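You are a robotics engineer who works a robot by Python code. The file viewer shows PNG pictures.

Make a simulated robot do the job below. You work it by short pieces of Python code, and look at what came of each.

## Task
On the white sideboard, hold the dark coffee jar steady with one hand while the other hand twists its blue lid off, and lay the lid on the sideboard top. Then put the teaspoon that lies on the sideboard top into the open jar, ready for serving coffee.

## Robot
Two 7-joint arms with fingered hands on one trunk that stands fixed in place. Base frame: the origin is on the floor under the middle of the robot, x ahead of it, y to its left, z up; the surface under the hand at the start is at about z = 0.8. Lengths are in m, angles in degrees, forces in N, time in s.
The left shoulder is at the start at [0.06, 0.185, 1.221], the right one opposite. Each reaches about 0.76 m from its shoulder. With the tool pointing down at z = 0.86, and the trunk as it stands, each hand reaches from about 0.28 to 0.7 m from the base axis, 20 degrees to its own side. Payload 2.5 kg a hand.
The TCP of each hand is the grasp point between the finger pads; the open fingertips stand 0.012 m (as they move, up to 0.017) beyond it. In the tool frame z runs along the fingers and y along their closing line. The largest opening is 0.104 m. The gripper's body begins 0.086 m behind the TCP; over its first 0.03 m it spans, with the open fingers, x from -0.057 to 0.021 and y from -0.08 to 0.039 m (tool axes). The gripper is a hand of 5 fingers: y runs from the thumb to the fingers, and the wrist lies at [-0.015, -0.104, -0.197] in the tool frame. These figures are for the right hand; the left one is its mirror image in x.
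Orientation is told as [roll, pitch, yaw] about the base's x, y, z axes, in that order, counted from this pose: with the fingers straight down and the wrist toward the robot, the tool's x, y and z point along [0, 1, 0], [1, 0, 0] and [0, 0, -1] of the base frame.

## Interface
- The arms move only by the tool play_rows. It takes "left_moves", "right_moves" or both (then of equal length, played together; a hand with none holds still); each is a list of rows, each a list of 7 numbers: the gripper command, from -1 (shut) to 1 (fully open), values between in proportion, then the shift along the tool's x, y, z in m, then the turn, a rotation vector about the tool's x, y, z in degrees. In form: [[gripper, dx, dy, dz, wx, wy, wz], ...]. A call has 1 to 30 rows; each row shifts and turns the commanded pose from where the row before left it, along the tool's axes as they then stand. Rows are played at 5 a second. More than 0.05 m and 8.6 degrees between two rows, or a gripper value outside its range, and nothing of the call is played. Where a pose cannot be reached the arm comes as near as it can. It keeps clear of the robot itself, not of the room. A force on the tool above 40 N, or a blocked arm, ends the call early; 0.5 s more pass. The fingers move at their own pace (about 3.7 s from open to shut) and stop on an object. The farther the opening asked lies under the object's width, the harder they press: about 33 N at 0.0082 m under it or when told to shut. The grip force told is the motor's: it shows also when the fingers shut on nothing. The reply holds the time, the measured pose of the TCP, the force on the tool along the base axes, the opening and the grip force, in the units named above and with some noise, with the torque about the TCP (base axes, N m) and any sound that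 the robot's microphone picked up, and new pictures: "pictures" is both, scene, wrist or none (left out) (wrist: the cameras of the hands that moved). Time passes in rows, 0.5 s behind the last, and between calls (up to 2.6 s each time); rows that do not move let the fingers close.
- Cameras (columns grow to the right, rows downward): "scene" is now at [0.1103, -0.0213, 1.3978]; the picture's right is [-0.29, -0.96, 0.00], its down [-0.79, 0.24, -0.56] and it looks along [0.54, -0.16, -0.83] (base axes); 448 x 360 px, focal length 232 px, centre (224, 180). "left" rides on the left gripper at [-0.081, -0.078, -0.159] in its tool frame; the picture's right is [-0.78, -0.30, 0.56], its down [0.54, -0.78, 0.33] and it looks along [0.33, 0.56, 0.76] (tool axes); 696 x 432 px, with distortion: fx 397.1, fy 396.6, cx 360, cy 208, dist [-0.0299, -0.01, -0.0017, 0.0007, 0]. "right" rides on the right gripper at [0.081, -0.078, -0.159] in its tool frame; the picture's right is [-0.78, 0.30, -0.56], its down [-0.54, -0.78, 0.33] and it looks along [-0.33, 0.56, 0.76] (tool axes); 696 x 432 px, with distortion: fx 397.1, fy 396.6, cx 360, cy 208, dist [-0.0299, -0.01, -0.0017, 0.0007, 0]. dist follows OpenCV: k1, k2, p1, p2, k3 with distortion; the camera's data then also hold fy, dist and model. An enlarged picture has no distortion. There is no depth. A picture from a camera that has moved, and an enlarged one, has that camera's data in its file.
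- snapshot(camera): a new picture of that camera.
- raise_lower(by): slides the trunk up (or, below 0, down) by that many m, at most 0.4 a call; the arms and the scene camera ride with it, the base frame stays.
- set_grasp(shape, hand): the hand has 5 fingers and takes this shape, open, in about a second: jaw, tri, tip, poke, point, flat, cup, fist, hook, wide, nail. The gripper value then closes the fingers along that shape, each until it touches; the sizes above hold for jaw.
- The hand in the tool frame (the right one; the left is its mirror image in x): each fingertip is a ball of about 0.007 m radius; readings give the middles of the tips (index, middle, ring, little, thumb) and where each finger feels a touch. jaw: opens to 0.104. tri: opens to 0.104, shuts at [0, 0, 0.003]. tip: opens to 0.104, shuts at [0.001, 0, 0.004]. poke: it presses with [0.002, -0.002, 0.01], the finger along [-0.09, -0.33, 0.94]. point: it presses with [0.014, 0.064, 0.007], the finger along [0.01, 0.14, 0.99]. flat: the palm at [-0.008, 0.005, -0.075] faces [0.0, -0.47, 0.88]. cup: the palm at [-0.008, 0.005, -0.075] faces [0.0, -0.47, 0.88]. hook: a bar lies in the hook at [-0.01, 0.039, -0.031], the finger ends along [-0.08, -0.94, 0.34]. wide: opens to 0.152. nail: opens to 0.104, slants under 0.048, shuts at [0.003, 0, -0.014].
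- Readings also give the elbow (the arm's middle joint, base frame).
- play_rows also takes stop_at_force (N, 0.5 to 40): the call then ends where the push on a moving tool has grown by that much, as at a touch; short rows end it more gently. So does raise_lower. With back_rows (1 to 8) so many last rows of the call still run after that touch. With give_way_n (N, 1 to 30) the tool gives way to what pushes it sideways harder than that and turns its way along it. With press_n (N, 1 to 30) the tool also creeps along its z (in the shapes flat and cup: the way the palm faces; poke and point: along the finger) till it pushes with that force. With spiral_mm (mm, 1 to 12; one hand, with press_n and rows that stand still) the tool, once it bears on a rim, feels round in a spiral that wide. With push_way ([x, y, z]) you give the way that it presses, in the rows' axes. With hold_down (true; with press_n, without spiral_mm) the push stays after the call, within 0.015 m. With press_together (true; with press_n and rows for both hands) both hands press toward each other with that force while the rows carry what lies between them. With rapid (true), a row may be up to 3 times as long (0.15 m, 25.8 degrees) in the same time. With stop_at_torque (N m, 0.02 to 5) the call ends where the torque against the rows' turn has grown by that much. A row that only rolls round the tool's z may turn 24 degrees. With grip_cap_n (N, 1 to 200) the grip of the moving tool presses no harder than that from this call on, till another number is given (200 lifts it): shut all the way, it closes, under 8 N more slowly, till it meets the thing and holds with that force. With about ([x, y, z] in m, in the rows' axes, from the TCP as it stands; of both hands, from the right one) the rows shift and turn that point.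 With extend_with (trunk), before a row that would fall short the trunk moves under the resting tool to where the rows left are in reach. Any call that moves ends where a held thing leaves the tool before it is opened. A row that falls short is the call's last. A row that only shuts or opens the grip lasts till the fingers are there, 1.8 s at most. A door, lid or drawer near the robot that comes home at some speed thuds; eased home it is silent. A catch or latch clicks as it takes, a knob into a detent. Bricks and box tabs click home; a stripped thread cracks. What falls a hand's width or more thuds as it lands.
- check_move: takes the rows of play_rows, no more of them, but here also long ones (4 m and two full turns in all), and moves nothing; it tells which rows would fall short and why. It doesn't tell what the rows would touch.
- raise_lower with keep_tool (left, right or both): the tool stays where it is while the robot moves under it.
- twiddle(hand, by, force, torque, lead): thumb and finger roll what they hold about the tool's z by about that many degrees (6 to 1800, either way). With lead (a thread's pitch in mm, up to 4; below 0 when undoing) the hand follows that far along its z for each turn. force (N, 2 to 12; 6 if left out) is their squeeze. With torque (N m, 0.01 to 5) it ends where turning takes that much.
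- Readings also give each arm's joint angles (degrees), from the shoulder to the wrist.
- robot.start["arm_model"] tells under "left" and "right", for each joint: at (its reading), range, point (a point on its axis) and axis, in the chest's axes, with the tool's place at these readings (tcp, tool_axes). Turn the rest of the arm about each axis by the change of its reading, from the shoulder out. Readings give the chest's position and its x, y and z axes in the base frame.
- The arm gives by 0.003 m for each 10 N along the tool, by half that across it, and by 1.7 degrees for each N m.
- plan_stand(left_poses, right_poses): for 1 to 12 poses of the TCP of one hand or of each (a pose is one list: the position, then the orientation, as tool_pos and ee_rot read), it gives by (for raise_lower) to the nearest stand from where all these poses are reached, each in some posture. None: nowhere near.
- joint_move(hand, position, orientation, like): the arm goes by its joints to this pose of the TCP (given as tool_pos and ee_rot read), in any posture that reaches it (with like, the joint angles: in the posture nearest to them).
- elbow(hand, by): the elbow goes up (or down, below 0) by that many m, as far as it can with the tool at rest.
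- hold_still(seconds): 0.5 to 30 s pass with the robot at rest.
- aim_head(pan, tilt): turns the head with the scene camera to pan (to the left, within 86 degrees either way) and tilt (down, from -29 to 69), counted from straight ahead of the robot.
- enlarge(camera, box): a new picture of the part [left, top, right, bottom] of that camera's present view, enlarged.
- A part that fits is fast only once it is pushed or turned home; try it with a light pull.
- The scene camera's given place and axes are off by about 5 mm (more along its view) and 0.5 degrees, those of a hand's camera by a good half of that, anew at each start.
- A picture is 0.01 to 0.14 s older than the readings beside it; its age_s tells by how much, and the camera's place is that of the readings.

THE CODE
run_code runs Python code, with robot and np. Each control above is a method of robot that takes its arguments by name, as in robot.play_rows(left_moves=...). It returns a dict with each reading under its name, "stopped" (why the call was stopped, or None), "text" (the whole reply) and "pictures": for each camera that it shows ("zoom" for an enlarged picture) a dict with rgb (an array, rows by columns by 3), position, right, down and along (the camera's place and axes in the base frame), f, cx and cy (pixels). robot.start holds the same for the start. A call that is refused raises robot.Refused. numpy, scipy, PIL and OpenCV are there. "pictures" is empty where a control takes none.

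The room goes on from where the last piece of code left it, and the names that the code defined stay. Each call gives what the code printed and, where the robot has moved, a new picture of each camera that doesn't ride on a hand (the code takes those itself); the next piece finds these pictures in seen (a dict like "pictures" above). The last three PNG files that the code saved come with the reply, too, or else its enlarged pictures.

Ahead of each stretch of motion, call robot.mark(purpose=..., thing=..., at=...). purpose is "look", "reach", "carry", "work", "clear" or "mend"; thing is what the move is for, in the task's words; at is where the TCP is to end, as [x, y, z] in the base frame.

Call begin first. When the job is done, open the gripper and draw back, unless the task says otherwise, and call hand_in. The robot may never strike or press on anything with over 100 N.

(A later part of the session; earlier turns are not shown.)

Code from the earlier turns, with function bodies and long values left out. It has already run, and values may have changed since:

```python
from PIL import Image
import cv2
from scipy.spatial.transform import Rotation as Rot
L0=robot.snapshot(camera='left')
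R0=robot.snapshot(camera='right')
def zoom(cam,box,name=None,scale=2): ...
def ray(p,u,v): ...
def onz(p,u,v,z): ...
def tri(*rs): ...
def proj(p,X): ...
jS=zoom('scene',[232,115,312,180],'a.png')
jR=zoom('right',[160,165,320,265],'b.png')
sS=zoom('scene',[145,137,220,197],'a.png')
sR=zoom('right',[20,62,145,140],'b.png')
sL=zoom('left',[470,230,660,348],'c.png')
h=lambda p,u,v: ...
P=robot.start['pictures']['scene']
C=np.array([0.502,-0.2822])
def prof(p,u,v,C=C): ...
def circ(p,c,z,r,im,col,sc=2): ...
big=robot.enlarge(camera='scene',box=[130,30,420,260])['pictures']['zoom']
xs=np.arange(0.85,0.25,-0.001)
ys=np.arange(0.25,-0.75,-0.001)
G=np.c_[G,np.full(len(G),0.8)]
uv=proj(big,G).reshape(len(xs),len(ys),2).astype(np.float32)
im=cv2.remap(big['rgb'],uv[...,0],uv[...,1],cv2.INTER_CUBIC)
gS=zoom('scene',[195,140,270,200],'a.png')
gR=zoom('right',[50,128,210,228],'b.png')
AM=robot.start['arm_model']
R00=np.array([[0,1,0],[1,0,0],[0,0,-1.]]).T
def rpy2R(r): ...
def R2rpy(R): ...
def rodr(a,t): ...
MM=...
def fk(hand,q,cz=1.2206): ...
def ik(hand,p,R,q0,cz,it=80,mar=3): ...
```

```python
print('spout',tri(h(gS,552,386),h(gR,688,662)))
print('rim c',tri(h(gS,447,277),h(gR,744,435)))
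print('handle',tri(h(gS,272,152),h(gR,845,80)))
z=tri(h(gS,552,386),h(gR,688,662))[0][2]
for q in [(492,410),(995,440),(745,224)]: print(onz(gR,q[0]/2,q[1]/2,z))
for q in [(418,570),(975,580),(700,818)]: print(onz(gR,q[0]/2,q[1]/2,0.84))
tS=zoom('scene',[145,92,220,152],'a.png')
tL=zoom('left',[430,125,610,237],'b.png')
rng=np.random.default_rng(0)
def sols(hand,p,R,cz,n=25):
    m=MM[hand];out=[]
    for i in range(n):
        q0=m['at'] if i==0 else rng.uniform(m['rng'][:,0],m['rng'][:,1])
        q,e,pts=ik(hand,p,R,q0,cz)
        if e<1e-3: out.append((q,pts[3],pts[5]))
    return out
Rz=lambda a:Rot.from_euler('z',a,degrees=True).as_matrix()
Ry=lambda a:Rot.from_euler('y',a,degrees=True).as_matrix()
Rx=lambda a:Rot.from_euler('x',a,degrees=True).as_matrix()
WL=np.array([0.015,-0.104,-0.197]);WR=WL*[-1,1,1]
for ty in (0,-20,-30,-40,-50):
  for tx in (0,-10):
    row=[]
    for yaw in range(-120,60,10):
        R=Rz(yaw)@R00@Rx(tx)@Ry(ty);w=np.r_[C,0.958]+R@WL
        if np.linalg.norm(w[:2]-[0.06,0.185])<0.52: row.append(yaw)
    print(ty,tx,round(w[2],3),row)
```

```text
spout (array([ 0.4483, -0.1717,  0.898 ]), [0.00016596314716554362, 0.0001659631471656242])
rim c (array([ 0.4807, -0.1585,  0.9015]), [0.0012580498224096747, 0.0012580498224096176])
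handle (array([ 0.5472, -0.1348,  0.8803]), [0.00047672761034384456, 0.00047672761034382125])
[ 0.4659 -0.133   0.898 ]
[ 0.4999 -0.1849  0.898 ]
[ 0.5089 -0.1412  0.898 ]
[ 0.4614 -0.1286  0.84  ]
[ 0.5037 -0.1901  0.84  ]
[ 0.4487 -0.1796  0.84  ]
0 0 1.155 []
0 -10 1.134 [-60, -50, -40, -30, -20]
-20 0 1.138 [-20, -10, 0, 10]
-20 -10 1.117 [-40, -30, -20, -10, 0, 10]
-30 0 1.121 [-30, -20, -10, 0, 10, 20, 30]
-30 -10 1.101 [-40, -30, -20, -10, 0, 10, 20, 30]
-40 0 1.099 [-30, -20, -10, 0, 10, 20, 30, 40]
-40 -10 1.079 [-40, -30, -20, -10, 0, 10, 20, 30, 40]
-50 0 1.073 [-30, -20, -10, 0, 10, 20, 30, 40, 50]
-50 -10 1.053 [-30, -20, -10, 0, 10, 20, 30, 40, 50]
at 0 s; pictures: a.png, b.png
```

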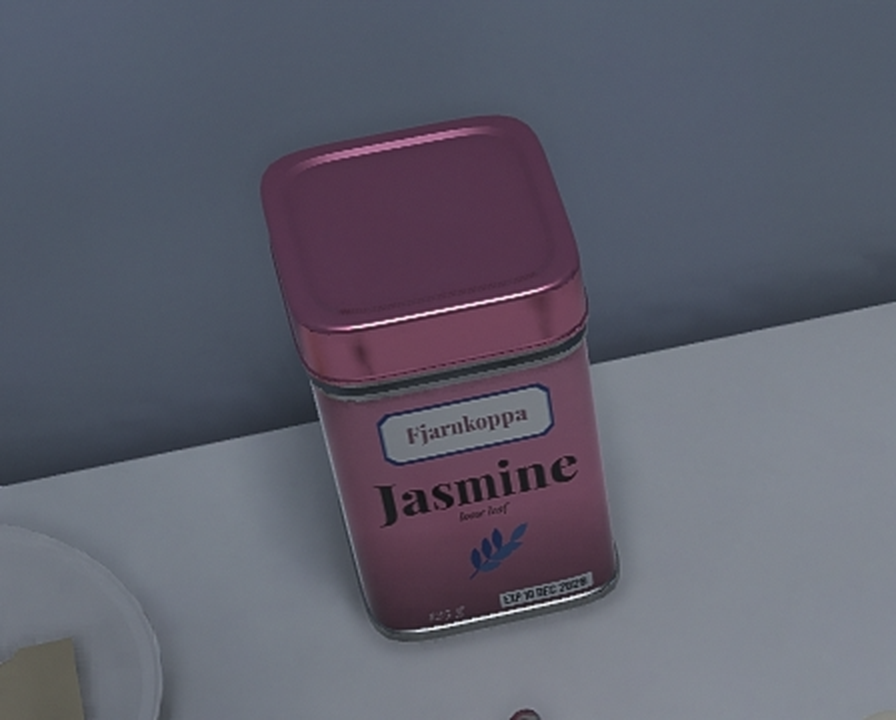

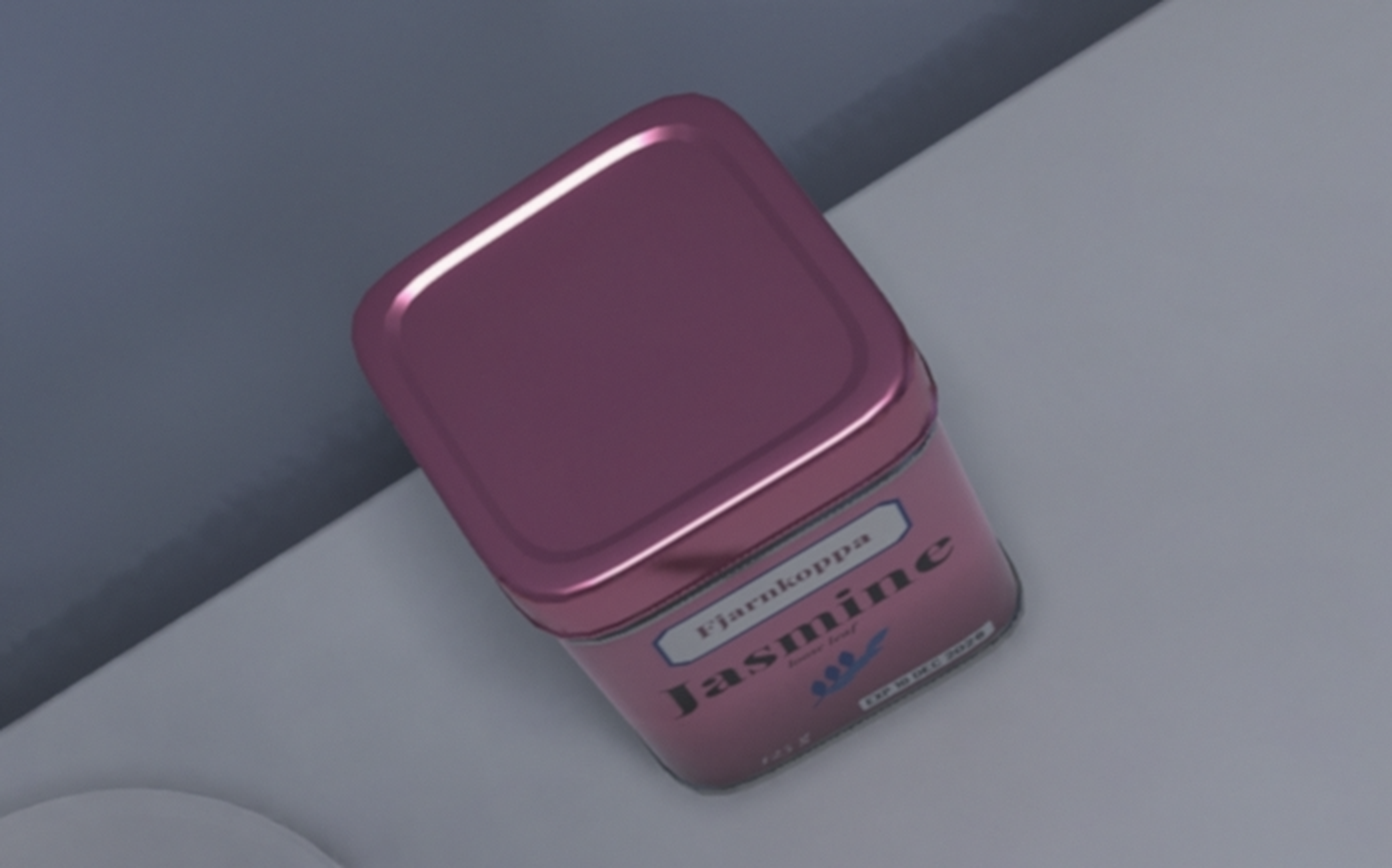

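```python
print('tin top',tri(h(tS,424,222),h(tL,633,340)))
from scipy.spatial.transform import Slerp
from scipy.interpolate import CubicSpline, PchipInterpolator
last=robot.start
def pose(hand,r=None):
    r=r or last
    return np.array(r[hand+'_tool_pos']),rpy2R(r[hand+'_ee_rot'])
def torows(p0,R0,path,g):
    rows=[];g=np.broadcast_to(g,len(path))
    for (p,R),gg in zip(path,g):
        rows.append([float(gg)]+list(map(float,R0.T@(p-p0)))+list(map(float,Rot.from_matrix(R0.T@R).as_rotvec(degrees=True))))
        p0,R0=p,R
    return rows
def line(p0,R0,p1,R1,n,ease=False):
    rv=Rot.from_matrix(R0.T@R1).as_rotvec();s=np.arange(1,n+1)/n
    if ease: s=s*s*(3-2*s)
    return [(p0+(p1-p0)*t,R0@Rot.from_rotvec(rv*t).as_matrix()) for t in s]
def track(hand,q,path,cz,pr=3):
    out=[]
    for i,(p,R) in enumerate(path):
        q,e,pts=ik(hand,p,R,q,cz);out.append((q,e,pts))
        if pr and (i%pr==pr-1 or i==len(path)-1): print(i,np.round(R2rpy(R)),np.round(q),round(e,4),'elb',np.round(pts[3],2))
    return out
DZ=-0.125;cz=1.2206+DZ;up=np.array([0,0,1.])
pr,Rr=pose('right');pl,Rl=pose('left');pr=pr+DZ*up;pl=pl+DZ*up
lidp=np.r_[C,0.962]
path=line(pr,Rr,lidp,Rz(-100)@R00,12)+[(lidp,Rz(a)@R00) for a in range(-90,111,10)]
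o=track('right',MM['right']['at'],path,cz)
print(robot.check_move(right_moves=torows(pr,Rr,path[::2],1))['text'])
RH=Rz(-81)@R00@Ry(72);print(RH)
pH=np.r_[C,0.842];pre=pH-0.08*np.array([np.cos(np.radians(9)),np.sin(np.radians(9)),0])+0.04*up
pathL=line(pl,Rl,pre,RH,18)+line(pre,RH,pH,RH,3)
o=track('left',MM['left']['at'],pathL,cz)
print(robot.check_move(left_moves=torows(pl,Rl,pathL,1))['text'])
```

```text
tin top (array([ 0.7224, -0.0657,  0.9146]), [0.0033378354433723544, 0.003337835443372344])
2 [  0.   0. -25.] [   4.  122.   19.  120.  -84.   74. -116.] 0.0 elb [ 0.07 -0.41  1.25]
5 [  0.   0. -50.] [-15. 140.  22. 114. -84.  73. -84.] 0.0 elb [ 0.13 -0.35  1.29]
8 [  0.   0. -75.] [-39. 144.  38.  98. -85.  89. -62.] 0.0001 elb [ 0.21 -0.33  1.26]
11 [   0.    0. -100.] [-63. 144.  61.  80. -92. 106. -45.] 0.0155 elb [ 0.27 -0.33  1.19]
14 [  0.   0. -70.] [ -60.  138.   60.   92. -102.   96.  -66.] 0.0 elb [ 0.25 -0.35  1.19]
17 [  0.   0. -40.] [ -57.  126.   60.  103. -109.   81.  -91.] 0.0 elb [ 0.21 -0.39  1.18]
20 [  0.   0. -10.] [ -56.  116.   61.  105. -105.   64. -126.] 0.0001 elb [ 0.18 -0.42  1.16]
23 [ 0.  0. 20.] [ -63.  111.   69.   98.  -87.   56. -169.] 0.0058 elb [ 0.17 -0.43  1.14]
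26 [ 0.  0. 50.] [ -63.  111.   68.  109.  -98.   53. -169.] 0.0891 elb [ 0.17 -0.43  1.14]
29 [ 0.  0. 80.] [ -49.  144.    3.   61. -161.  -74. -110.] 0.0302 elb [ 0.24 -0.34  1.22]
32 [  0.   0. 110.] [ -63.  144.   10.   41. -161.  -98. -131.] 0.0651 elb [ 0.27 -0.34  1.18]
right hand would fall short: row 13, 14, 15, 16, 17 (row 13: joint 1, 7 at its end (1 is at the shoulder); short by 0.001 m and 10.0 degrees; another posture of the arm reaches the last pose; with extend_with the robot looks for a place from which the rows are in reach)
right fingertips at the last pose, as now bent (base frame): [[0.476, -0.23, 1.084], [0.492, -0.223, 1.083], [0.508, -0.217, 1.087], [0.522, -0.214, 1.106], [0.522, -0.338, 1.085]]
[[ 0.3052  0.1564  0.9393]
 [ 0.0483 -0.9877  0.1488]
 [ 0.9511  0.     -0.309 ]]
2 [ 11.  -7. -12.] [107.  10. -76.  85.  61. -95.  55.] 0.0 elb [0.32 0.21 1.18]
5 [ 23. -12. -26.] [105.   3. -84.  92.  52. -91.  55.] 0.0 elb [0.32 0.18 1.17]
8 [ 36. -14. -40.] [104.  -6. -93.  93.  42. -88.  54.] 0.0 elb [0.32 0.14 1.16]
11 [ 49. -12. -55.] [ 102.  -17. -103.   89.   34.  -83.   51.] 0.0 elb [0.31 0.09 1.14]
14 [ 61.  -7. -69.] [ 62. -20. -87.  84.  -9. -83.  12.] 0.0104 elb [0.29 0.07 1.01]
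17 [ 72.   0. -81.] [ 43. -20. -83.  76. -30. -69.  -9.] 0.0689 elb [0.27 0.07 0.96]
20 [ 72.   0. -81.] [ 48. -20. -81.  59. -29. -50.  -0.] 0.0472 elb [0.27 0.07 0.96]
left hand would fall short: row 16, 17, 18 (row 16: the arm would meet the robot's body; short by 0.016 m and 4.0 degrees; no clear posture reaches the last pose from here; it does with the tool turned by [-5.0, -1.0, -14.0] degrees about the base axes; with extend_with the robot looks for a place from which the rows are in reach)
left fingertips at the last pose, as now bent (base frame): [[0.513, -0.339, 0.962], [0.519, -0.339, 0.978], [0.521, -0.34, 0.995], [0.507, -0.339, 1.015], [0.495, -0.224, 0.968]]
at 0 s; pictures: scene
```

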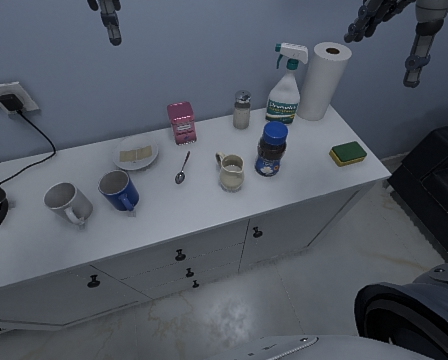

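```python
def wrist_margin(w,cz):
    # smallest joint-2 adduction needed (deg, bigger is better) for the left wrist at w
    S=np.array([0.06,0.185,cz]);d=w-S;D=np.linalg.norm(d);a,b=0.2707,0.2608
    if D>a+b-0.004:return None
    n=d/D;l=(a*a-b*b+D*D)/(2*D);r=np.sqrt(a*a-l*l)
    ey=l*n[1]+r*np.sqrt(1-n[1]**2)
    return round(float(np.degrees(np.arcsin(ey/a))))
print('hold thumb-down')
for czz in (1.10,1.05,1.0):
  for th in (10,18,25):
    print(czz,th,[(psi,wrist_margin(pH+Rz(psi-90)@R00@Ry(90-th)@WL,czz)) for psi in (15,10,5,0,-5,-10,-15,-20,-25)])
print('twist left')
for ty in (-40,-60,-75,-90):
    print(ty,[(yaw,wrist_margin(np.r_[C,0.958]+Rz(yaw)@R00@Ry(ty)@WL,1.05)) for yaw in range(-40,81,10)])
```

```text
hold thumb-down
1.1 10 [(15, -41), (10, -35), (5, -30), (0, -25), (-5, -22), (-10, -18), (-15, -16), (-20, -14), (-25, -12)]
1.1 18 [(15, -39), (10, -33), (5, -28), (0, -24), (-5, -21), (-10, -18), (-15, -16), (-20, -14), (-25, -12)]
1.1 25 [(15, -37), (10, -32), (5, -28), (0, -24), (-5, -21), (-10, -18), (-15, -16), (-20, -14), (-25, -13)]
1.05 10 [(15, -37), (10, -32), (5, -27), (0, -23), (-5, -20), (-10, -16), (-15, -14), (-20, -11), (-25, -10)]
1.05 18 [(15, -36), (10, -31), (5, -27), (0, -23), (-5, -20), (-10, -17), (-15, -14), (-20, -12), (-25, -10)]
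1.05 25 [(15, -35), (10, -31), (5, -27), (0, -23), (-5, -20), (-10, -17), (-15, -15), (-20, -13), (-25, -11)]
1.0 10 [(15, -36), (10, -31), (5, -26), (0, -22), (-5, -19), (-10, -16), (-15, -13), (-20, -10), (-25, -8)]
1.0 18 [(15, -35), (10, -30), (5, -26), (0, -22), (-5, -19), (-10, -16), (-15, -13), (-20, -11), (-25, -9)]
1.0 25 [(15, -34), (10, -30), (5, -26), (0, -23), (-5, -19), (-10, -16), (-15, -14), (-20, -12), (-25, -10)]
twist left
-40 [(-40, None), (-30, -22), (-20, -17), (-10, -16), (0, -18), (10, -21), (20, -26), (30, -33), (40, -41), (50, None), (60, None), (70, None), (80, None)]
-60 [(-40, None), (-30, -16), (-20, -9), (-10, -7), (0, -8), (10, -11), (20, -16), (30, -23), (40, -30), (50, -40), (60, -54), (70, None), (80, None)]
-75 [(-40, None), (-30, -15), (-20, -7), (-10, -4), (0, -5), (10, -8), (20, -13), (30, -19), (40, -27), (50, -37), (60, -49), (70, None), (80, None)]
-90 [(-40, None), (-30, -18), (-20, -8), (-10, -5), (0, -5), (10, -8), (20, -13), (30, -19), (40, -27), (50, -37), (60, -50), (70, None), (80, None)]
at 0 s; pictures: none, as the robot has not moved
```

```python
cz=1.09
def show(hand,p,R,cz,n=14):
    ss=sols(hand,p,R,cz,n)
    for q,el,w in sorted(ss,key=lambda s:s[1][2]): print('   ',np.round(q),'elb',np.round(el,2))
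for yaw in (-90,0,90):
    print('lid',yaw);show('right',lidp,Rz(yaw)@R00,cz)
print('spoon');Rs=Rz(64)@R00@Ry(-12);print(Rs);show('right',np.array([0.615,-0.047,0.81]),Rs,cz,20)
for psi in (-30,0,30):
    Ri=Rz(psi+90)@R00@Ry(-90);print('ins',psi,Ri[:,0],Ri[:,2]);show('right',np.r_[C,1.03],Ri,cz)
```

```text
lid -90
    [  64.  -20.   25.   80.  101.  110. -135.] elb [ 0.3 -0.1  1. ]
    [  64.  -20.   25.   80.  101.  110. -135.] elb [ 0.3 -0.1  1. ]
    [  64.  -20.   25.   80.  -79. -110.   45.] elb [ 0.3 -0.1  1. ]
    [ 109.   37. -106.   80. -104.  112.  -55.] elb [ 0.28 -0.33  1.16]
    [ 109.   37. -106.   80. -104.  112.  -55.] elb [ 0.28 -0.33  1.16]
    [ 110.   37. -108.   80. -103.  111.  -55.] elb [ 0.28 -0.33  1.16]
lid 0
    [  49.   40.  -10.  103.   43. -105.   16.] elb [ 0.23 -0.36  0.97]
    [  49.   40.  -10.  103. -137.  105. -163.] elb [ 0.23 -0.36  0.97]
    [-63. 113.  71. 103.  79. -63.  39.] elb [ 0.17 -0.43  1.14]
    [ 118.   67. -110.  103.   79.  -63.   39.] elb [ 0.17 -0.43  1.14]
    [ 142.   59. -143.  103.   89.  -49.   41.] elb [ 0.17 -0.41  1.2 ]
    [ -32.  127.   25.  103.  -85.   42. -140.] elb [ 0.16 -0.39  1.23]
    [135. -20. 133. 103.  91.  49. 100.] elb [ 0.25 -0.11  1.26]
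    [141. -14. 142. 103.  84.  41. 100.] elb [ 0.24 -0.13  1.29]
lid 90
    [ 80.  39. -39.  46. -89. 112. 100.] elb [ 0.28 -0.35  1.07]
    [ 116.   40. -137.   46.  161.  -89.  -97.] elb [ 0.26 -0.35  1.17]
    [-63. 140.  40.  46. -17.  88.  82.] elb [ 0.26 -0.35  1.17]
    [-63. 140.  40.  46. -17.  88.  82.] elb [ 0.26 -0.35  1.17]
spoon
[[-0.8792  0.4384  0.1869]
 [ 0.4288  0.8988 -0.0911]
 [-0.2079  0.     -0.9781]]
    [ 55.  -7.   1.  51.  22. -78. -63.] elb [ 0.29 -0.15  0.95]
    [  63.   12.  -45.   51. -119.   64.  134.] elb [ 0.3  -0.23  0.98]
    [  68.   16.  -61.   51. -106.   57.  137.] elb [ 0.31 -0.24  1.  ]
    [  89.   17. -111.   51.  120.  -37.  -46.] elb [ 0.32 -0.25  1.08]
    [ 100.    9. -142.   51.  -15.   28.  114.] elb [ 0.33 -0.22  1.12]
ins -30 [-0.  0. -1.] [ 0.866 -0.5   -0.   ]
    [   5.   32.   11.  135. -153.   48.  104.] elb [ 0.1  -0.33  0.87]
    [   3.   42.    8.  135. -158.   44.  117.] elb [ 0.09 -0.37  0.89]
    [  2.  45.   7. 135.  20. -43. -59.] elb [ 0.09 -0.38  0.9 ]
    [  1.  69.  -4. 135.  -0. -39. -21.] elb [ 0.08 -0.44  0.99]
    [ 14.  83. -23. 135. -12. -40.   2.] elb [ 0.09 -0.45  1.05]
    [ 123.   86. -136.  135.  -19.  -43.   16.] elb [ 0.1  -0.45  1.1 ]
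    [ 131.   85. -144.  135.  -20.  -43.   17.] elb [ 0.1  -0.45  1.1 ]
    [131. -19. 144. 135. -16. -96. 128.] elb [ 0.27 -0.11  1.25]
    [ -27.  144.  -10.  135.  147.   68. -107.] elb [ 0.18 -0.35  1.27]
ins 0 [-0.  0. -1.] [ 1. -0. -0.]
    [  28.    8.   43.  115. -108.   93.   49.] elb [ 0.2  -0.23  0.86]
    [ -14.   67.   20.  115.  131.  -25. -147.] elb [ 0.05 -0.44  0.99]
    [ 119.   96. -127.  115.   12.   18.  -19.] elb [ 0.05 -0.46  1.07]
    [ 118.   96. -126.  115.   12.   18.  -19.] elb [ 0.05 -0.46  1.07]
    [-63.  84.  55. 115.  13.  18. -20.] elb [ 0.05 -0.46  1.07]
    [  95.   95. -104.  115.   21.   19.  -27.] elb [ 0.06 -0.46  1.08]
    [ 53.  95. -65. 115.  33.  21. -37.] elb [ 0.06 -0.46  1.1 ]
    [  28.   97.  -42.  115. -138.  -23.  136.] elb [ 0.06 -0.45  1.12]
    [137.  15. 142. 115. 111.  98. -64.] elb [ 0.25 -0.26  1.27]
ins 30 [-0. -0. -1.] [ 0.866  0.5   -0.   ]
    [ 41.  23.  38.  79. -87. 112.  37.] elb [ 0.23 -0.3   0.92]
    [  29.   43.   17.   79.  119.  -90. -150.] elb [ 0.17 -0.37  0.93]
    [ 42.  76. -40.  79. -11.  69.   2.] elb [ 0.12 -0.44  1.04]
    [ 102.   79. -114.   79.    9.   68.  -13.] elb [ 0.13 -0.45  1.1 ]
    [ 124.   75. -144.   79. -161.  -70.  161.] elb [ 0.14 -0.44  1.12]
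    [ 124.   75. -144.   79.   20.   70.  -19.] elb [ 0.14 -0.44  1.12]
    [-47. 141. -20.  79.  70.  97. -46.] elb [ 0.22 -0.36  1.22]
at 0 s; pictures: none, as the robot has not moved
```

```python
q0=MM['right']['at']
pA=np.r_[C,1.16];RA=Rz(-75)@R00
for like in ([100,45,-100,88,75,-105,115],[80,35,-60,88,70,-110,90],[120,45,-125,88,75,-100,125]):
    q1,e,pts=ik('right',pA,RA,like,1.2206);print(np.round(q1),e,pts[3])
    for t in np.linspace(0,1,9):
        p,R,pts,_=fk('right',q0+(q1-q0)*t);print('    ',np.round(p,2),np.round(pts[3],2),np.round(pts[5],2))
    o=track('right',q1,[(lidp,Rz(a)@R00) for a in range(-80,91,10)],1.09)
```

```text
[ 117.   40. -103.   83.   75. -112.  108.] 1.2908376558875074e-05 [ 0.257  -0.3435  1.3175]
     [ 0.35 -0.31  1.23] [ 0.05 -0.44  1.3 ] [ 0.25 -0.33  1.43]
     [ 0.4  -0.22  1.3 ] [ 0.06 -0.45  1.26] [ 0.26 -0.37  1.4 ]
     [ 0.44 -0.23  1.41] [ 0.08 -0.46  1.23] [ 0.29 -0.39  1.37]
     [ 0.5  -0.31  1.46] [ 0.11 -0.45  1.21] [ 0.33 -0.39  1.34]
     [ 0.57 -0.38  1.42] [ 0.15 -0.44  1.2 ] [ 0.37 -0.37  1.32]
     [ 0.63 -0.37  1.31] [ 0.19 -0.42  1.21] [ 0.41 -0.32  1.32]
     [ 0.63 -0.32  1.22] [ 0.22 -0.4   1.24] [ 0.43 -0.27  1.32]
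     [ 0.58 -0.28  1.16] [ 0.25 -0.37  1.27] [ 0.45 -0.23  1.34]
     [ 0.5  -0.28  1.16] [ 0.26 -0.34  1.32] [ 0.46 -0.19  1.36]
2 [  0.   0. -60.] [ 112.   48. -106.   96.   69.  -99.  103.] 0.0 elb [ 0.24 -0.37  1.16]
5 [  0.   0. -30.] [ 113.   60. -105.  105.   67.  -82.   76.] 0.0 elb [ 0.2  -0.41  1.15]
8 [0. 0. 0.] [ 112.   68. -103.  103.   78.  -65.   38.] 0.0001 elb [ 0.17 -0.43  1.13]
11 [ 0.  0. 30.] [ 109.   68. -100.   91.  102.  -61.   -8.] 0.0001 elb [ 0.17 -0.43  1.12]
14 [ 0.  0. 60.] [103.  61. -95.  72. 122. -74. -51.] 0.0001 elb [ 0.21 -0.41  1.12]
17 [ 0.  0. 90.] [100.  46. -93.  46. 129. -96. -86.] 0.0001 elb [ 0.26 -0.37  1.12]
[ 118.   40. -103.   83.   75. -112.  108.] 3.2750671550245856e-05 [ 0.2568 -0.3435  1.3179]
     [ 0.35 -0.31  1.23] [ 0.05 -0.44  1.3 ] [ 0.25 -0.33  1.43]
     [ 0.4  -0.22  1.3 ] [ 0.06 -0.45  1.26] [ 0.26 -0.37  1.4 ]
     [ 0.44 -0.23  1.41] [ 0.08 -0.46  1.23] [ 0.29 -0.39  1.37]
     [ 0.5  -0.31  1.46] [ 0.11 -0.45  1.21] [ 0.33 -0.39  1.34]
     [ 0.57 -0.38  1.41] [ 0.15 -0.44  1.2 ] [ 0.37 -0.37  1.32]
     [ 0.63 -0.37  1.31] [ 0.19 -0.42  1.21] [ 0.41 -0.32  1.32]
     [ 0.63 -0.32  1.22] [ 0.22 -0.4   1.24] [ 0.43 -0.27  1.32]
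     [ 0.58 -0.28  1.16] [ 0.25 -0.37  1.27] [ 0.45 -0.22  1.34]
     [ 0.5  -0.28  1.16] [ 0.26 -0.34  1.32] [ 0.46 -0.19  1.36]
2 [  0.   0. -60.] [ 112.   48. -106.   96.   69.  -99.  103.] 0.0 elb [ 0.24 -0.37  1.16]
5 [  0.   0. -30.] [ 113.   60. -105.  105.   67.  -82.   76.] 0.0 elb [ 0.2  -0.41  1.15]
8 [0. 0. 0.] [ 112.   68. -103.  103.   78.  -65.   38.] 0.0001 elb [ 0.17 -0.43  1.13]
11 [ 0.  0. 30.] [ 109.   68. -100.   91.  102.  -60.   -8.] 0.0001 elb [ 0.17 -0.43  1.12]
14 [ 0.  0. 60.] [103.  61. -95.  72. 122. -74. -51.] 0.0001 elb [ 0.21 -0.41  1.12]
17 [ 0.  0. 90.] [100.  46. -93.  46. 129. -96. -86.] 0.0001 elb [ 0.26 -0.37  1.12]
[ 127.   37. -118.   83.   84. -104.  109.] 5.81124892093829e-06 [ 0.2467 -0.3344  1.3476]
     [ 0.35 -0.31  1.23] [ 0.05 -0.44  1.3 ] [ 0.25 -0.33  1.43]
     [ 0.39 -0.22  1.29] [ 0.06 -0.45  1.26] [ 0.27 -0.37  1.4 ]
     [ 0.44 -0.22  1.4 ] [ 0.08 -0.45  1.23] [ 0.3  -0.39  1.36]
     [ 0.5  -0.29  1.45] [ 0.12 -0.45  1.21] [ 0.34 -0.38  1.33]
     [ 0.59 -0.34  1.39] [ 0.16 -0.44  1.2 ] [ 0.38 -0.35  1.31]
     [ 0.64 -0.31  1.29] [ 0.2  -0.42  1.22] [ 0.42 -0.31  1.31]
     [ 0.63 -0.27  1.2 ] [ 0.23 -0.39  1.25] [ 0.44 -0.25  1.32]
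     [ 0.58 -0.26  1.15] [ 0.25 -0.37  1.3 ] [ 0.45 -0.21  1.33]
     [ 0.5  -0.28  1.16] [ 0.25 -0.33  1.35] [ 0.46 -0.19  1.36]
2 [  0.   0. -60.] [ 122.   45. -121.   96.   76.  -91.  106.] 0.0 elb [ 0.24 -0.36  1.19]
5 [  0.   0. -30.] [ 125.   57. -121.  105.   71.  -75.   78.] 0.0 elb [ 0.2  -0.4   1.17]
8 [0. 0. 0.] [ 125.   66. -119.  103.   81.  -60.   39.] 0.0001 elb [ 0.17 -0.42  1.15]
11 [ 0.  0. 30.] [ 119.   67. -114.   91.  107.  -56.  -10.] 0.0002 elb [ 0.17 -0.43  1.14]
14 [ 0.  0. 60.] [ 111.   60. -107.   72.  129.  -70.  -53.] 0.0001 elb [ 0.2  -0.41  1.14]
17 [ 0.  0. 90.] [ 104.   45. -104.   46.  136.  -94.  -88.] 0.0001 elb [ 0.26 -0.36  1.14]
at 0 s; pictures: none, as the robot has not moved
```

```python
robot.mark(purpose='look',thing='coffee jar and the air above it',at=list(pose('right')[0]))
last=robot.aim_head(pan=-27,tilt=33)
P1=last['pictures']['scene'];print({k:v for k,v in P1.items() if k!='rgb'})
print(proj(P1,[np.r_[C,0.97],np.r_[C,0.8]]))
Image.fromarray(P1['rgb']).resize((896,720),Image.LANCZOS).save('a.png')
w=zoom('right',[500,0,696,160],'b.png',1)
```

```text
{'position': array([ 0.1221, -0.0419,  1.431 ]), 'right': array([-0.4546, -0.8907,  0.    ]), 'down': array([-0.484 ,  0.2471, -0.8395]), 'along': array([ 0.7477, -0.3817, -0.5434]), 'f': 231.7, 'cx': 224.0, 'cy': 180.0, 'age_s': 0.039}
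[[239.2915 233.1856]
 [237.3259 272.3612]]
at 1 s; pictures: scene, a.png, b.png
```

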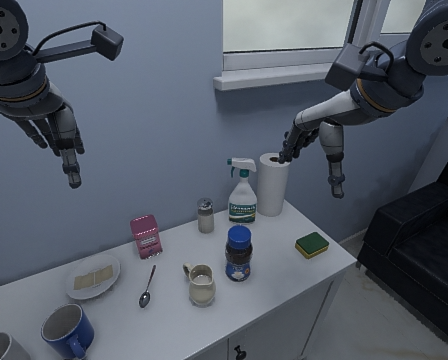

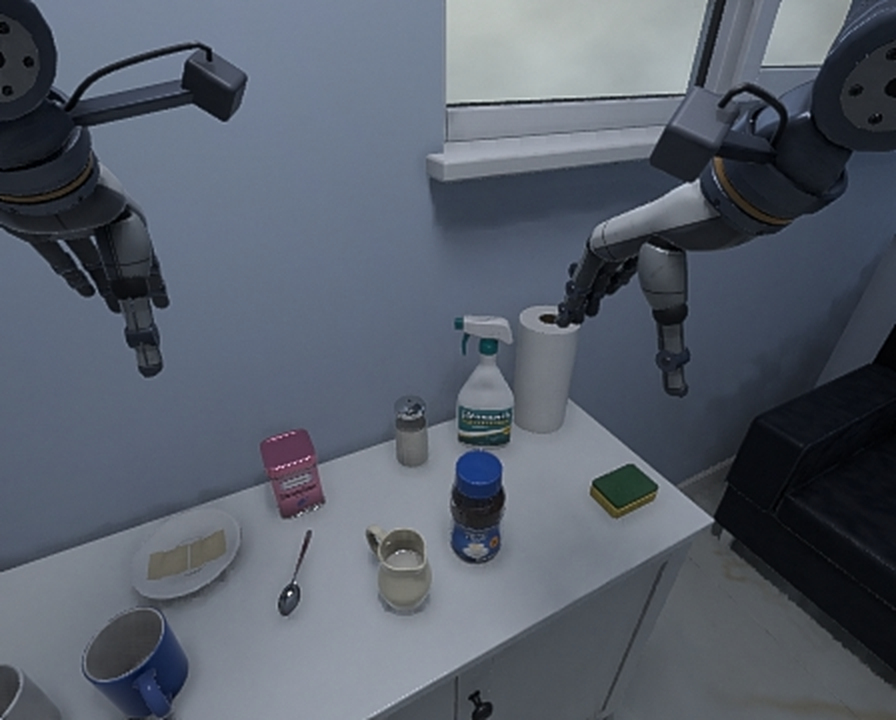

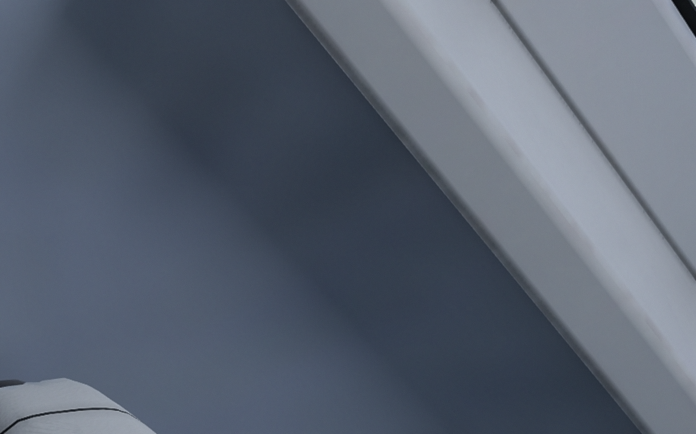

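```python
hl=zoom('scene',[0,0,160,195],'a.png')
hr=zoom('scene',[270,30,448,205],'b.png')
jS1=zoom('scene',[170,215,290,312],'c.png')
for q in [(440,180),(442,165),(427,157),(650,157)]:
    o,d=h(P1,*q);print(q,[o+d*(x-o[0])/d[0] for x in (0.74,0.77,0.80)])
```

```text
(440, 180) [array([ 0.74  , -0.3439,  1.2894]), array([ 0.77  , -0.3585,  1.2826]), array([ 0.8   , -0.3732,  1.2757])]
(442, 165) [array([ 0.74  , -0.3472,  1.309 ]), array([ 0.77  , -0.362 ,  1.3031]), array([ 0.8   , -0.3768,  1.2971])]
(427, 157) [array([ 0.74  , -0.3245,  1.321 ]), array([ 0.77  , -0.3383,  1.3156]), array([ 0.8   , -0.352 ,  1.3103])]
(650, 157) [array([ 0.74  , -0.7529,  1.2894]), array([ 0.77  , -0.7875,  1.2825]), array([ 0.8   , -0.822 ,  1.2757])]
at 1 s; pictures: a.png, b.png, c.png
```

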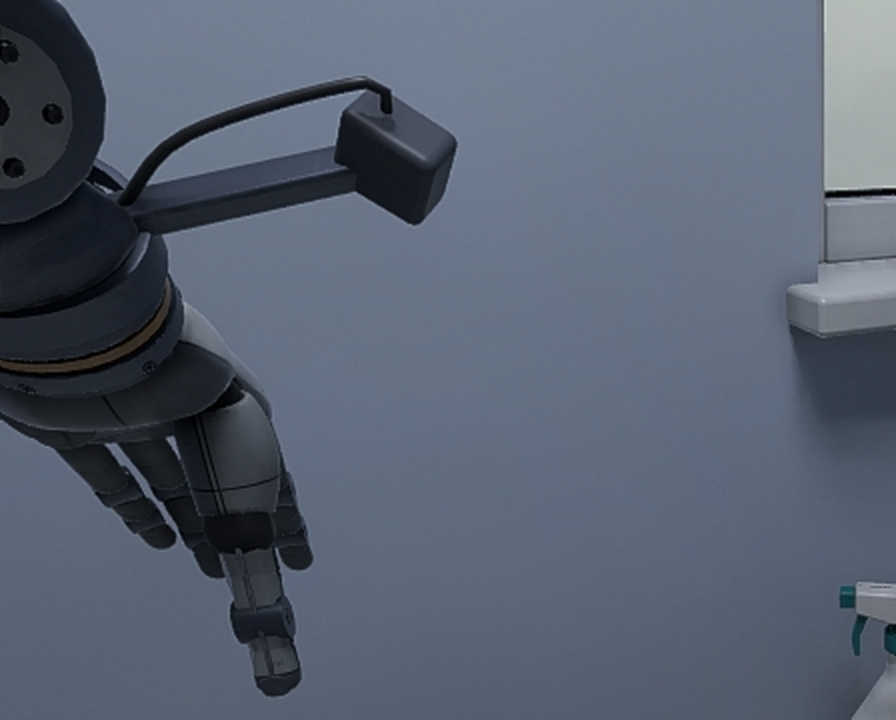

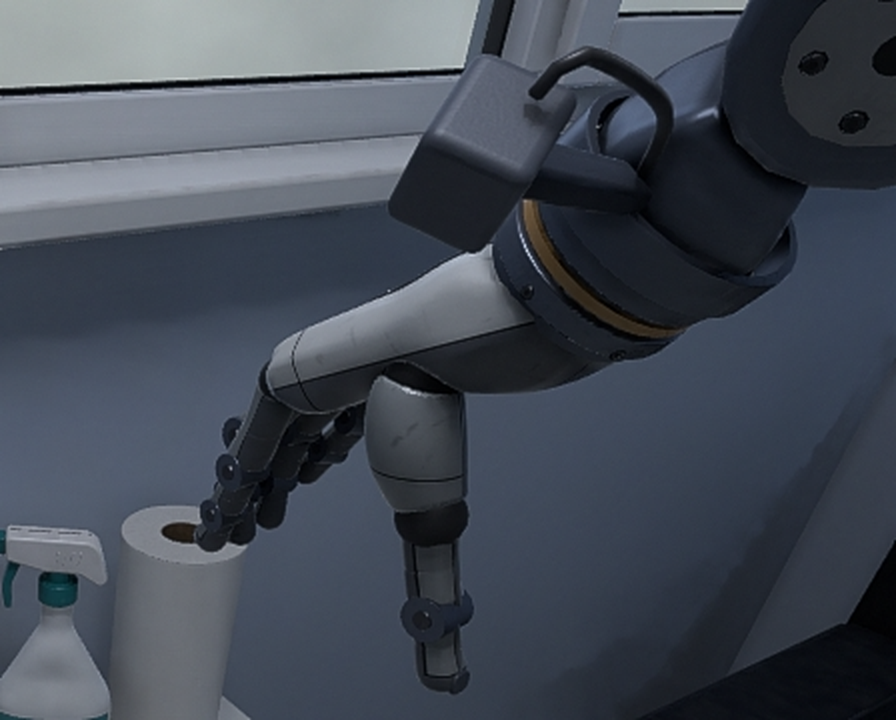

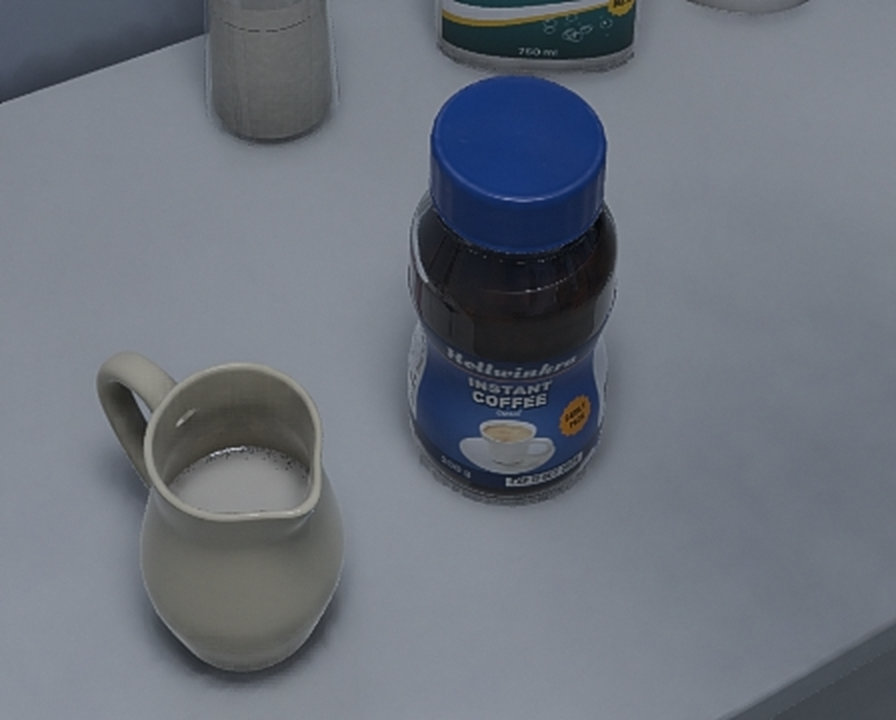

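```python
def handmodel(hand,op=0.104):
    S=[];t=op/2+0.007
    def seg(a,b,ra,rb,n=4):
        for s in np.linspace(0,1,n): S.append(np.r_[np.array(a)*(1-s)+np.array(b)*s,ra*(1-s)+rb*s])
    k=t/0.059
    seg((0,-0.034,-0.088),(0,-0.034-0.008*k,-0.062),0.017,0.017,3)
    seg((0,-0.034-0.012*k,-0.048),(0,-0.02-0.036*k,-0.018),0.012,0.011);seg((0,-0.02-0.036*k,-0.018),(0,-t,0.002),0.011,0.008,3)
    for x0,x1,z1 in((0.011,0.006,0.003),(-0.009,-0.011,0.004),(-0.028,-0.028,0),(-0.046,-0.043,-0.019)):
        m=((x0+x1)/2,0.02+0.036*k,z1/2-0.033)
        seg((x0,0.03,-0.072),m,0.011,0.009);seg(m,(x1,t,z1),0.009,0.0075)
        seg((x0*0.8-0.003,-0.04,-0.115),(x0,0.03,-0.072),0.018,0.012,5)
    seg((-0.015,-0.06,-0.139),(-0.015,-0.104,-0.197),0.034,0.04,4)
    cam=np.array([0.081,-0.078,-0.159]);al=np.array([-0.33,0.56,0.76])
    seg(cam-0.004*al,cam-0.03*al,0.018,0.019,3);seg(cam-0.012*al,(0,-0.07,-0.15),0.01,0.01,5)
    S=np.array(S)
    if hand=='left':S[:,0]*=-1
    return S
def drawhand(p,hand,P_,R_,im,op=0.104,sc=2):
    S=handmodel(hand,op);X=P_+S[:,:3]@R_.T;uv=(proj(p,X)+.5)*sc-.5;d=(X-p['position'])@p['along']
    for (u,v),r,dd in zip(uv,S[:,3],d): cv2.circle(im,(int(u),int(v)),int(r/dd*p['f']*sc),(255,255,0),1)
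for p,hd,n in((hl,'left','a.png'),(hr,'right','b.png')):
    im=cv2.resize(p['rgb'],None,fx=2,fy=2);drawhand(p,hd,*pose(hd),im);Image.fromarray(im).save(n)
JUG=np.array([0.482,-0.159])
def revd(X,c,pro):
    pro=np.array(pro);zz=np.linspace(pro[0,0],pro[-1,0],40);rr=np.interp(zz,pro[:,0],pro[:,1])
    rho=np.linalg.norm(X[:,:2]-c,axis=1)
    return np.sqrt(np.maximum(rho[:,None]-rr,0)**2+(X[:,2:3]-zz)**2).min(1)
def boxd(X,lo,hi): return np.linalg.norm(np.maximum(np.maximum(np.array(lo)-X,X-np.array(hi)),0),axis=1)
JARP=[(0.8,0.038),(0.815,0.04),(0.845,0.04),(0.87,0.036),(0.895,0.04),(0.92,0.04),(0.945,0.032),(0.973,0.032)]
def clear(hand,p,R,op=0.104):
    S=handmodel(hand,op);X=p+S[:,:3]@R.T;r=S[:,3]
    jug=np.minimum.reduce([revd(X,JUG,[(0.8,0.03),(0.825,0.038),(0.845,0.039),(0.88,0.03),(0.901,0.032)]),np.linalg.norm(X-[0.452,-0.171,0.895],axis=1)-0.007,revd(X,np.array([0.535,-0.139]),[(0.82,0.012),(0.89,0.016)])])
    D=dict(jug=jug,jar=revd(X,C,JARP),top=boxd(X,[0.36,-0.66,0],[0.8,1,0.803]),tin=boxd(X,[0.683,-0.102,0.8],[0.76,-0.025,0.92]),spray=boxd(X,[0.67,-0.5,0.8],[0.75,-0.35,1.06]),wall=boxd(X,[0.79,-2,0],[1,2,3]),sill=boxd(X,[0.73,-2,1.27],[1,-0.32,1.32]))
    return {k:round(float((v-r).min()),3) for k,v in D.items()}
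print(tri(h(jS1,518,137),h(jR,812,302)),tri(h(jS1,574,415),h(jR,494,768)))
for psi in(-8,-12,-16):
  for th,z0 in((15,0.85),(20,0.85),(15,0.86),(20,0.86)):
    R=Rz(psi-90)@R00@Ry(90-th);p=np.r_[C,z0]
    print(psi,th,z0,wrist_margin(p+R@WL,1.08),clear('left',p,R))
```

```text
(array([ 0.5033, -0.2831,  0.9678]), [0.000199826882201418, 0.00019982688220131453]) (array([ 0.4686, -0.2929,  0.8428]), [0.0007407416712943737, 0.0007407416712943274])
-8 15 0.85 -18 {'jug': 0.018, 'jar': 0.009, 'top': 0.007, 'tin': 0.202, 'spray': 0.162, 'wall': 0.27, 'sill': 0.438}
-8 20 0.85 -18 {'jug': 0.018, 'jar': 0.007, 'top': 0.018, 'tin': 0.202, 'spray': 0.159, 'wall': 0.27, 'sill': 0.436}
-8 15 0.86 -18 {'jug': 0.02, 'jar': 0.01, 'top': 0.012, 'tin': 0.202, 'spray': 0.162, 'wall': 0.27, 'sill': 0.43}
-8 20 0.86 -18 {'jug': 0.021, 'jar': 0.008, 'top': 0.025, 'tin': 0.202, 'spray': 0.159, 'wall': 0.27, 'sill': 0.427}
-12 15 0.85 -16 {'jug': 0.018, 'jar': 0.009, 'top': -0.0, 'tin': 0.199, 'spray': 0.166, 'wall': 0.266, 'sill': 0.441}
-12 20 0.85 -16 {'jug': 0.019, 'jar': 0.007, 'top': 0.013, 'tin': 0.199, 'spray': 0.164, 'wall': 0.266, 'sill': 0.438}
-12 15 0.86 -16 {'jug': 0.02, 'jar': 0.01, 'top': 0.007, 'tin': 0.199, 'spray': 0.166, 'wall': 0.266, 'sill': 0.432}
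-12 20 0.86 -16 {'jug': 0.021, 'jar': 0.008, 'top': 0.021, 'tin': 0.199, 'spray': 0.164, 'wall': 0.266, 'sill': 0.43}
-16 15 0.85 -14 {'jug': 0.018, 'jar': 0.009, 'top': -0.006, 'tin': 0.197, 'spray': 0.17, 'wall': 0.262, 'sill': 0.443}
-16 20 0.85 -14 {'jug': 0.018, 'jar': 0.007, 'top': 0.009, 'tin': 0.197, 'spray': 0.168, 'wall': 0.262, 'sill': 0.44}
-16 15 0.86 -14 {'jug': 0.02, 'jar': 0.01, 'top': 0.003, 'tin': 0.197, 'spray': 0.17, 'wall': 0.262, 'sill': 0.434}
-16 20 0.86 -14 {'jug': 0.021, 'jar': 0.008, 'top': 0.018, 'tin': 0.197, 'spray': 0.168, 'wall': 0.262, 'sill': 0.432}
at 1 s; pictures: a.png, b.png
```

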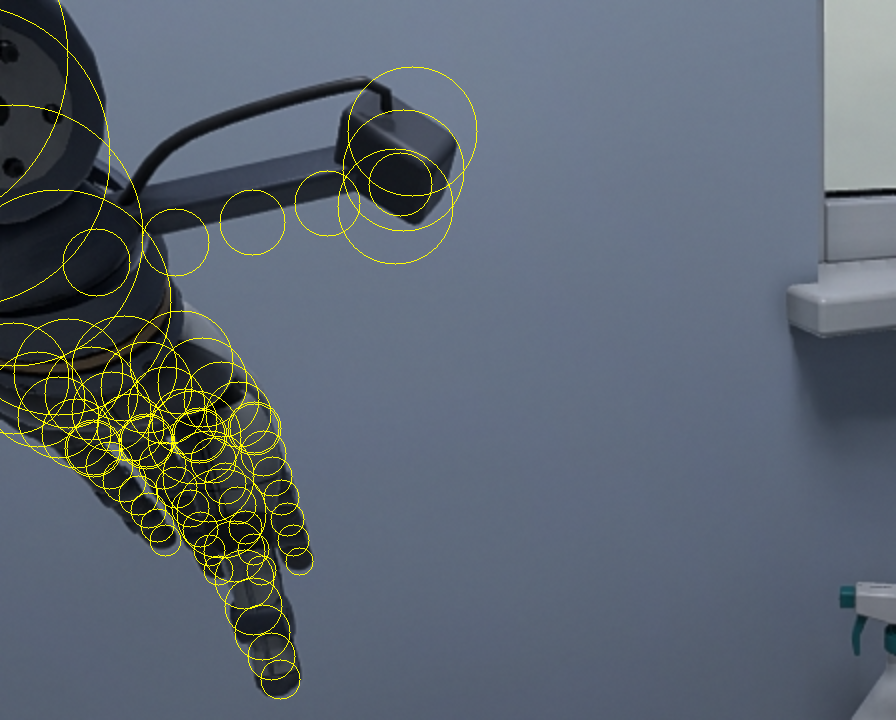

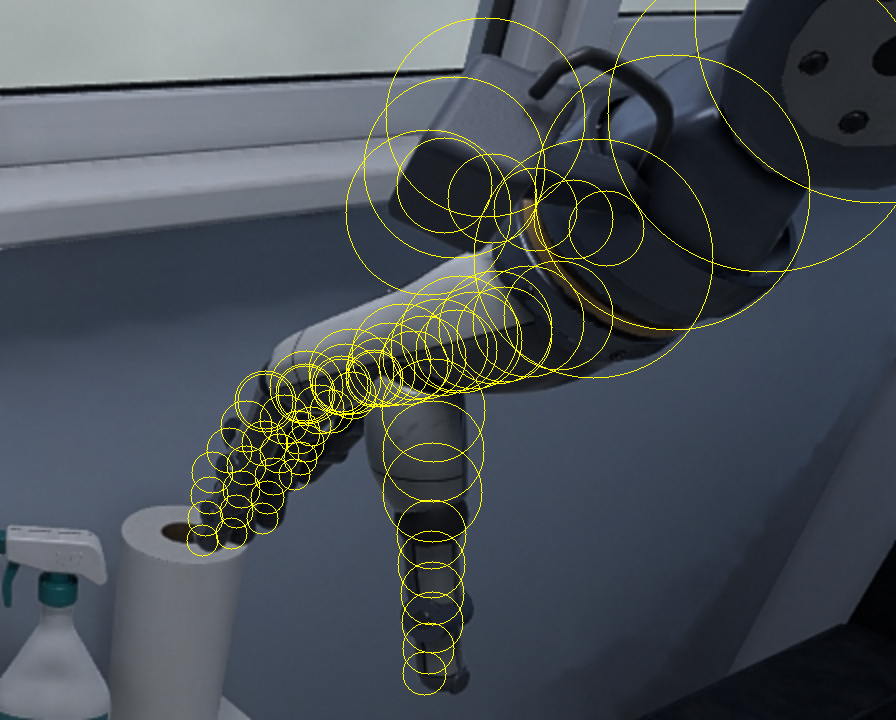

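```python
C=np.array([0.5027,-0.2827])
DZ=-0.14;cz=1.2206+DZ
pl,Rl=pose('left');pl=pl+DZ*up
LH=lambda psi,th:Rz(psi-90)@R00@Ry(90-th)
def spl(ts,W,tt,kind=PchipInterpolator): return kind(ts,np.array(W,float))(tt)
W=[[*pl,90,90],[0.455,-0.16,1.04,0,50],[0.432,-0.262,0.96,-26,27],[0.455,-0.283,0.905,-22,21],[*C,0.855,-12,20]]
ts=[0,13,20,24,30]
V=spl(ts,W,np.arange(1,31));pathL=[(v[:3],LH(v[3],v[4])) for v in V]
for v,(p,R) in list(zip(V,pathL))[12:]:
    c=clear('left',p,R);print(v,wrist_margin(p+R@WL,cz),c['jug'],c['jar'],c['top'])
rows=torows(pl,Rl,pathL,1);print(np.linalg.norm(np.array(rows)[:,4:],axis=1))
print(robot.check_move(left_moves=rows)['text'])
for pA in (np.r_[C,1.17],np.array([0.45,-0.30,1.2])):
    q1,e,pts=ik('right',pA,RA,[120,45,-125,88,75,-100,125],1.2206);print(np.round(q1))
    cs=[clear('right',*fk('right',q0+(q1-q0)*t)[:2]) for t in np.linspace(0,1,21)]
    print({k:min(c[k] for c in cs) for k in cs[0]})
```

```text
[ 0.455 -0.16   1.04   0.    50.   ] 4 0.13 0.071 0.223
[ 0.4507 -0.1753  1.0318 -4.8883 46.6274] 3 0.123 0.062 0.215
[ 0.4463 -0.1918  1.022  -9.9434 42.9999] 2 0.112 0.054 0.205
[  0.442   -0.2088   1.0107 -14.8306  39.2878] 1 0.1 0.049 0.194
[  0.4381  -0.2251   0.9985 -19.2148  35.6615] 0 0.088 0.046 0.181
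[  0.4349  -0.2401   0.9858 -22.761   32.2912] -1 0.076 0.048 0.169
[  0.4328  -0.2527   0.9728 -25.1344  29.3472] -3 0.064 0.052 0.156
[  0.432  -0.262   0.96  -26.     27.   ] -4 0.055 0.045 0.143
[  0.4344  -0.2694   0.9463 -25.6055  25.0013] -5 0.045 0.036 0.129
[  0.4402  -0.2762   0.9315 -24.6148  23.1624] -7 0.037 0.024 0.109
[  0.4477  -0.2811   0.9172 -23.3166  21.7422] -8 0.032 0.015 0.09
[  0.455  -0.283   0.905 -22.     21.   ] -9 0.028 0.011 0.075
[  0.4618  -0.283    0.8947 -20.6925  20.7059] -10 0.025 0.01 0.064
[  0.4691  -0.283    0.8849 -19.233   20.4591] -11 0.024 0.01 0.053
[  0.4768  -0.283    0.8759 -17.6279  20.2623] -12 0.024 0.011 0.042
[  0.485   -0.2829   0.8678 -15.8832  20.1184] -13 0.022 0.011 0.033
[  0.4936  -0.2828   0.8608 -14.0052  20.0301] -15 0.021 0.011 0.024
[  0.5027  -0.2827   0.855  -12.      20.    ] -16 0.02 0.007 0.017
[9.4636 9.0571 8.7737 8.4871 8.1975 7.9052 7.6105 7.3138 7.0155 6.7164 6.4169 6.118  5.8207 5.9382 6.2213 6.1364 5.689  4.892  3.7813 2.5017 2.0372
 2.0889 1.924  1.5114 1.3402 1.4802 1.6172 1.7506 1.8801 2.0054]
every row is in reach
left fingertips at the last pose, as now bent (base frame): [[0.492, -0.339, 0.989], [0.498, -0.342, 1.005], [0.5, -0.343, 1.022], [0.488, -0.338, 1.043], [0.517, -0.225, 0.996]]
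[ 127.   37. -118.   82.   84. -105.  108.]
{'jug': 0.247, 'jar': 0.174, 'top': 0.341, 'tin': 0.294, 'spray': 0.117, 'wall': 0.093, 'sill': 0.04}
[ 136.   45. -117.   94.   86. -111.  109.]
{'jug': 0.283, 'jar': 0.208, 'top': 0.377, 'tin': 0.349, 'spray': 0.168, 'wall': 0.134, 'sill': 0.077}
at 1 s; pictures: scene
```

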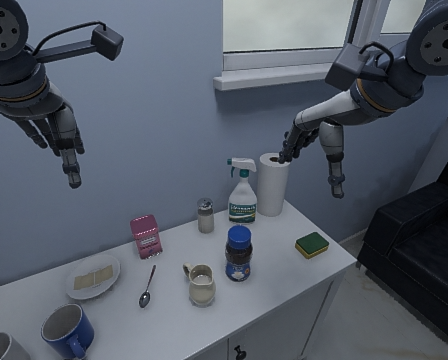

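```python
pA=np.array([0.45,-0.31,1.26]);RA=Rz(-60)@R00
q1,e,pts=ik('right',pA,RA,[130,50,-120,92,80,-100,105],1.2206);print(np.round(q1),e)
cs=[clear('right',*fk('right',q0+(q1-q0)*t)[:2]) for t in np.linspace(0,1,21)]
mn={k:min(c[k] for c in cs) for k in cs[0]};print(mn)
assert min(mn.values())>0.05 and e<1e-3
robot.mark(purpose='reach',thing='blue lid',at=list(pA))
last=robot.joint_move(hand='right',position=list(pA),orientation=[0,0,-60],like=list(q1))
print(last['text'])
```

```text
[ 143.   47. -114.   90.   85. -109.   87.] 5.601025846434567e-06
{'jug': 0.344, 'jar': 0.254, 'top': 0.416, 'tin': 0.414, 'spray': 0.226, 'wall': 0.145, 'sill': 0.091}
time_s: 7.2
left_tool_pos: [0.5302, 0.023, 1.244]
left_ee_rot: [0.0, 0.0, 0.1]
left_force: [0.2, 0.2, 0.6]
left_wrist_torque: [0.0, 0.01, 0.01]
left_grip_width: 0.1034
left_finger_force: 0.1
left_shape: jaw
left_fingertips: [[-0.0062, 0.0579, 0.0024], [0.0112, 0.0595, 0.0039], [0.0276, 0.0598, -0.0006], [0.0426, 0.0569, -0.0188], [0.0001, -0.0592, 0.002]]
left_joint angles: [109.6, 14.3, -70.8, 71.8, 69.2, -98.2, 53.2]
left_elbow: [0.3102, 0.2341, 1.3175]
right_tool_pos: [0.4495, -0.3105, 1.2598]
right_ee_rot: [0.0, -0.1, -60.0]
right_force: [-0.2, 0.0, -0.8]
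right_wrist_torque: [0.04, 0.01, -0.03]
right_grip_width: 0.1037
right_finger_force: 0.0
right_shape: jaw
right_fingertips: [[0.0056, 0.0579, 0.0031], [-0.0113, 0.0592, 0.0037], [-0.0278, 0.0587, -0.0007], [-0.0431, 0.057, -0.0191], [-0.0001, -0.0591, 0.002]]
right_joint angles: [146.9, 45.9, -120.8, 89.8, 88.4, -105.7, 87.7]
right_elbow: [0.1754, -0.3648, 1.3827]
trunk travel left (down, up): [-0.616, 0.324]
chest position: [-0.0002, 0.0012, 1.2211]
chest axes: [[1.0, 0.0, 0.0], [0.0, 1.0, 0.0001], [0.0, -0.0001, 1.0]]
head pan, tilt: [-27.0, 32.9]
at 7 s; pictures: scene
```

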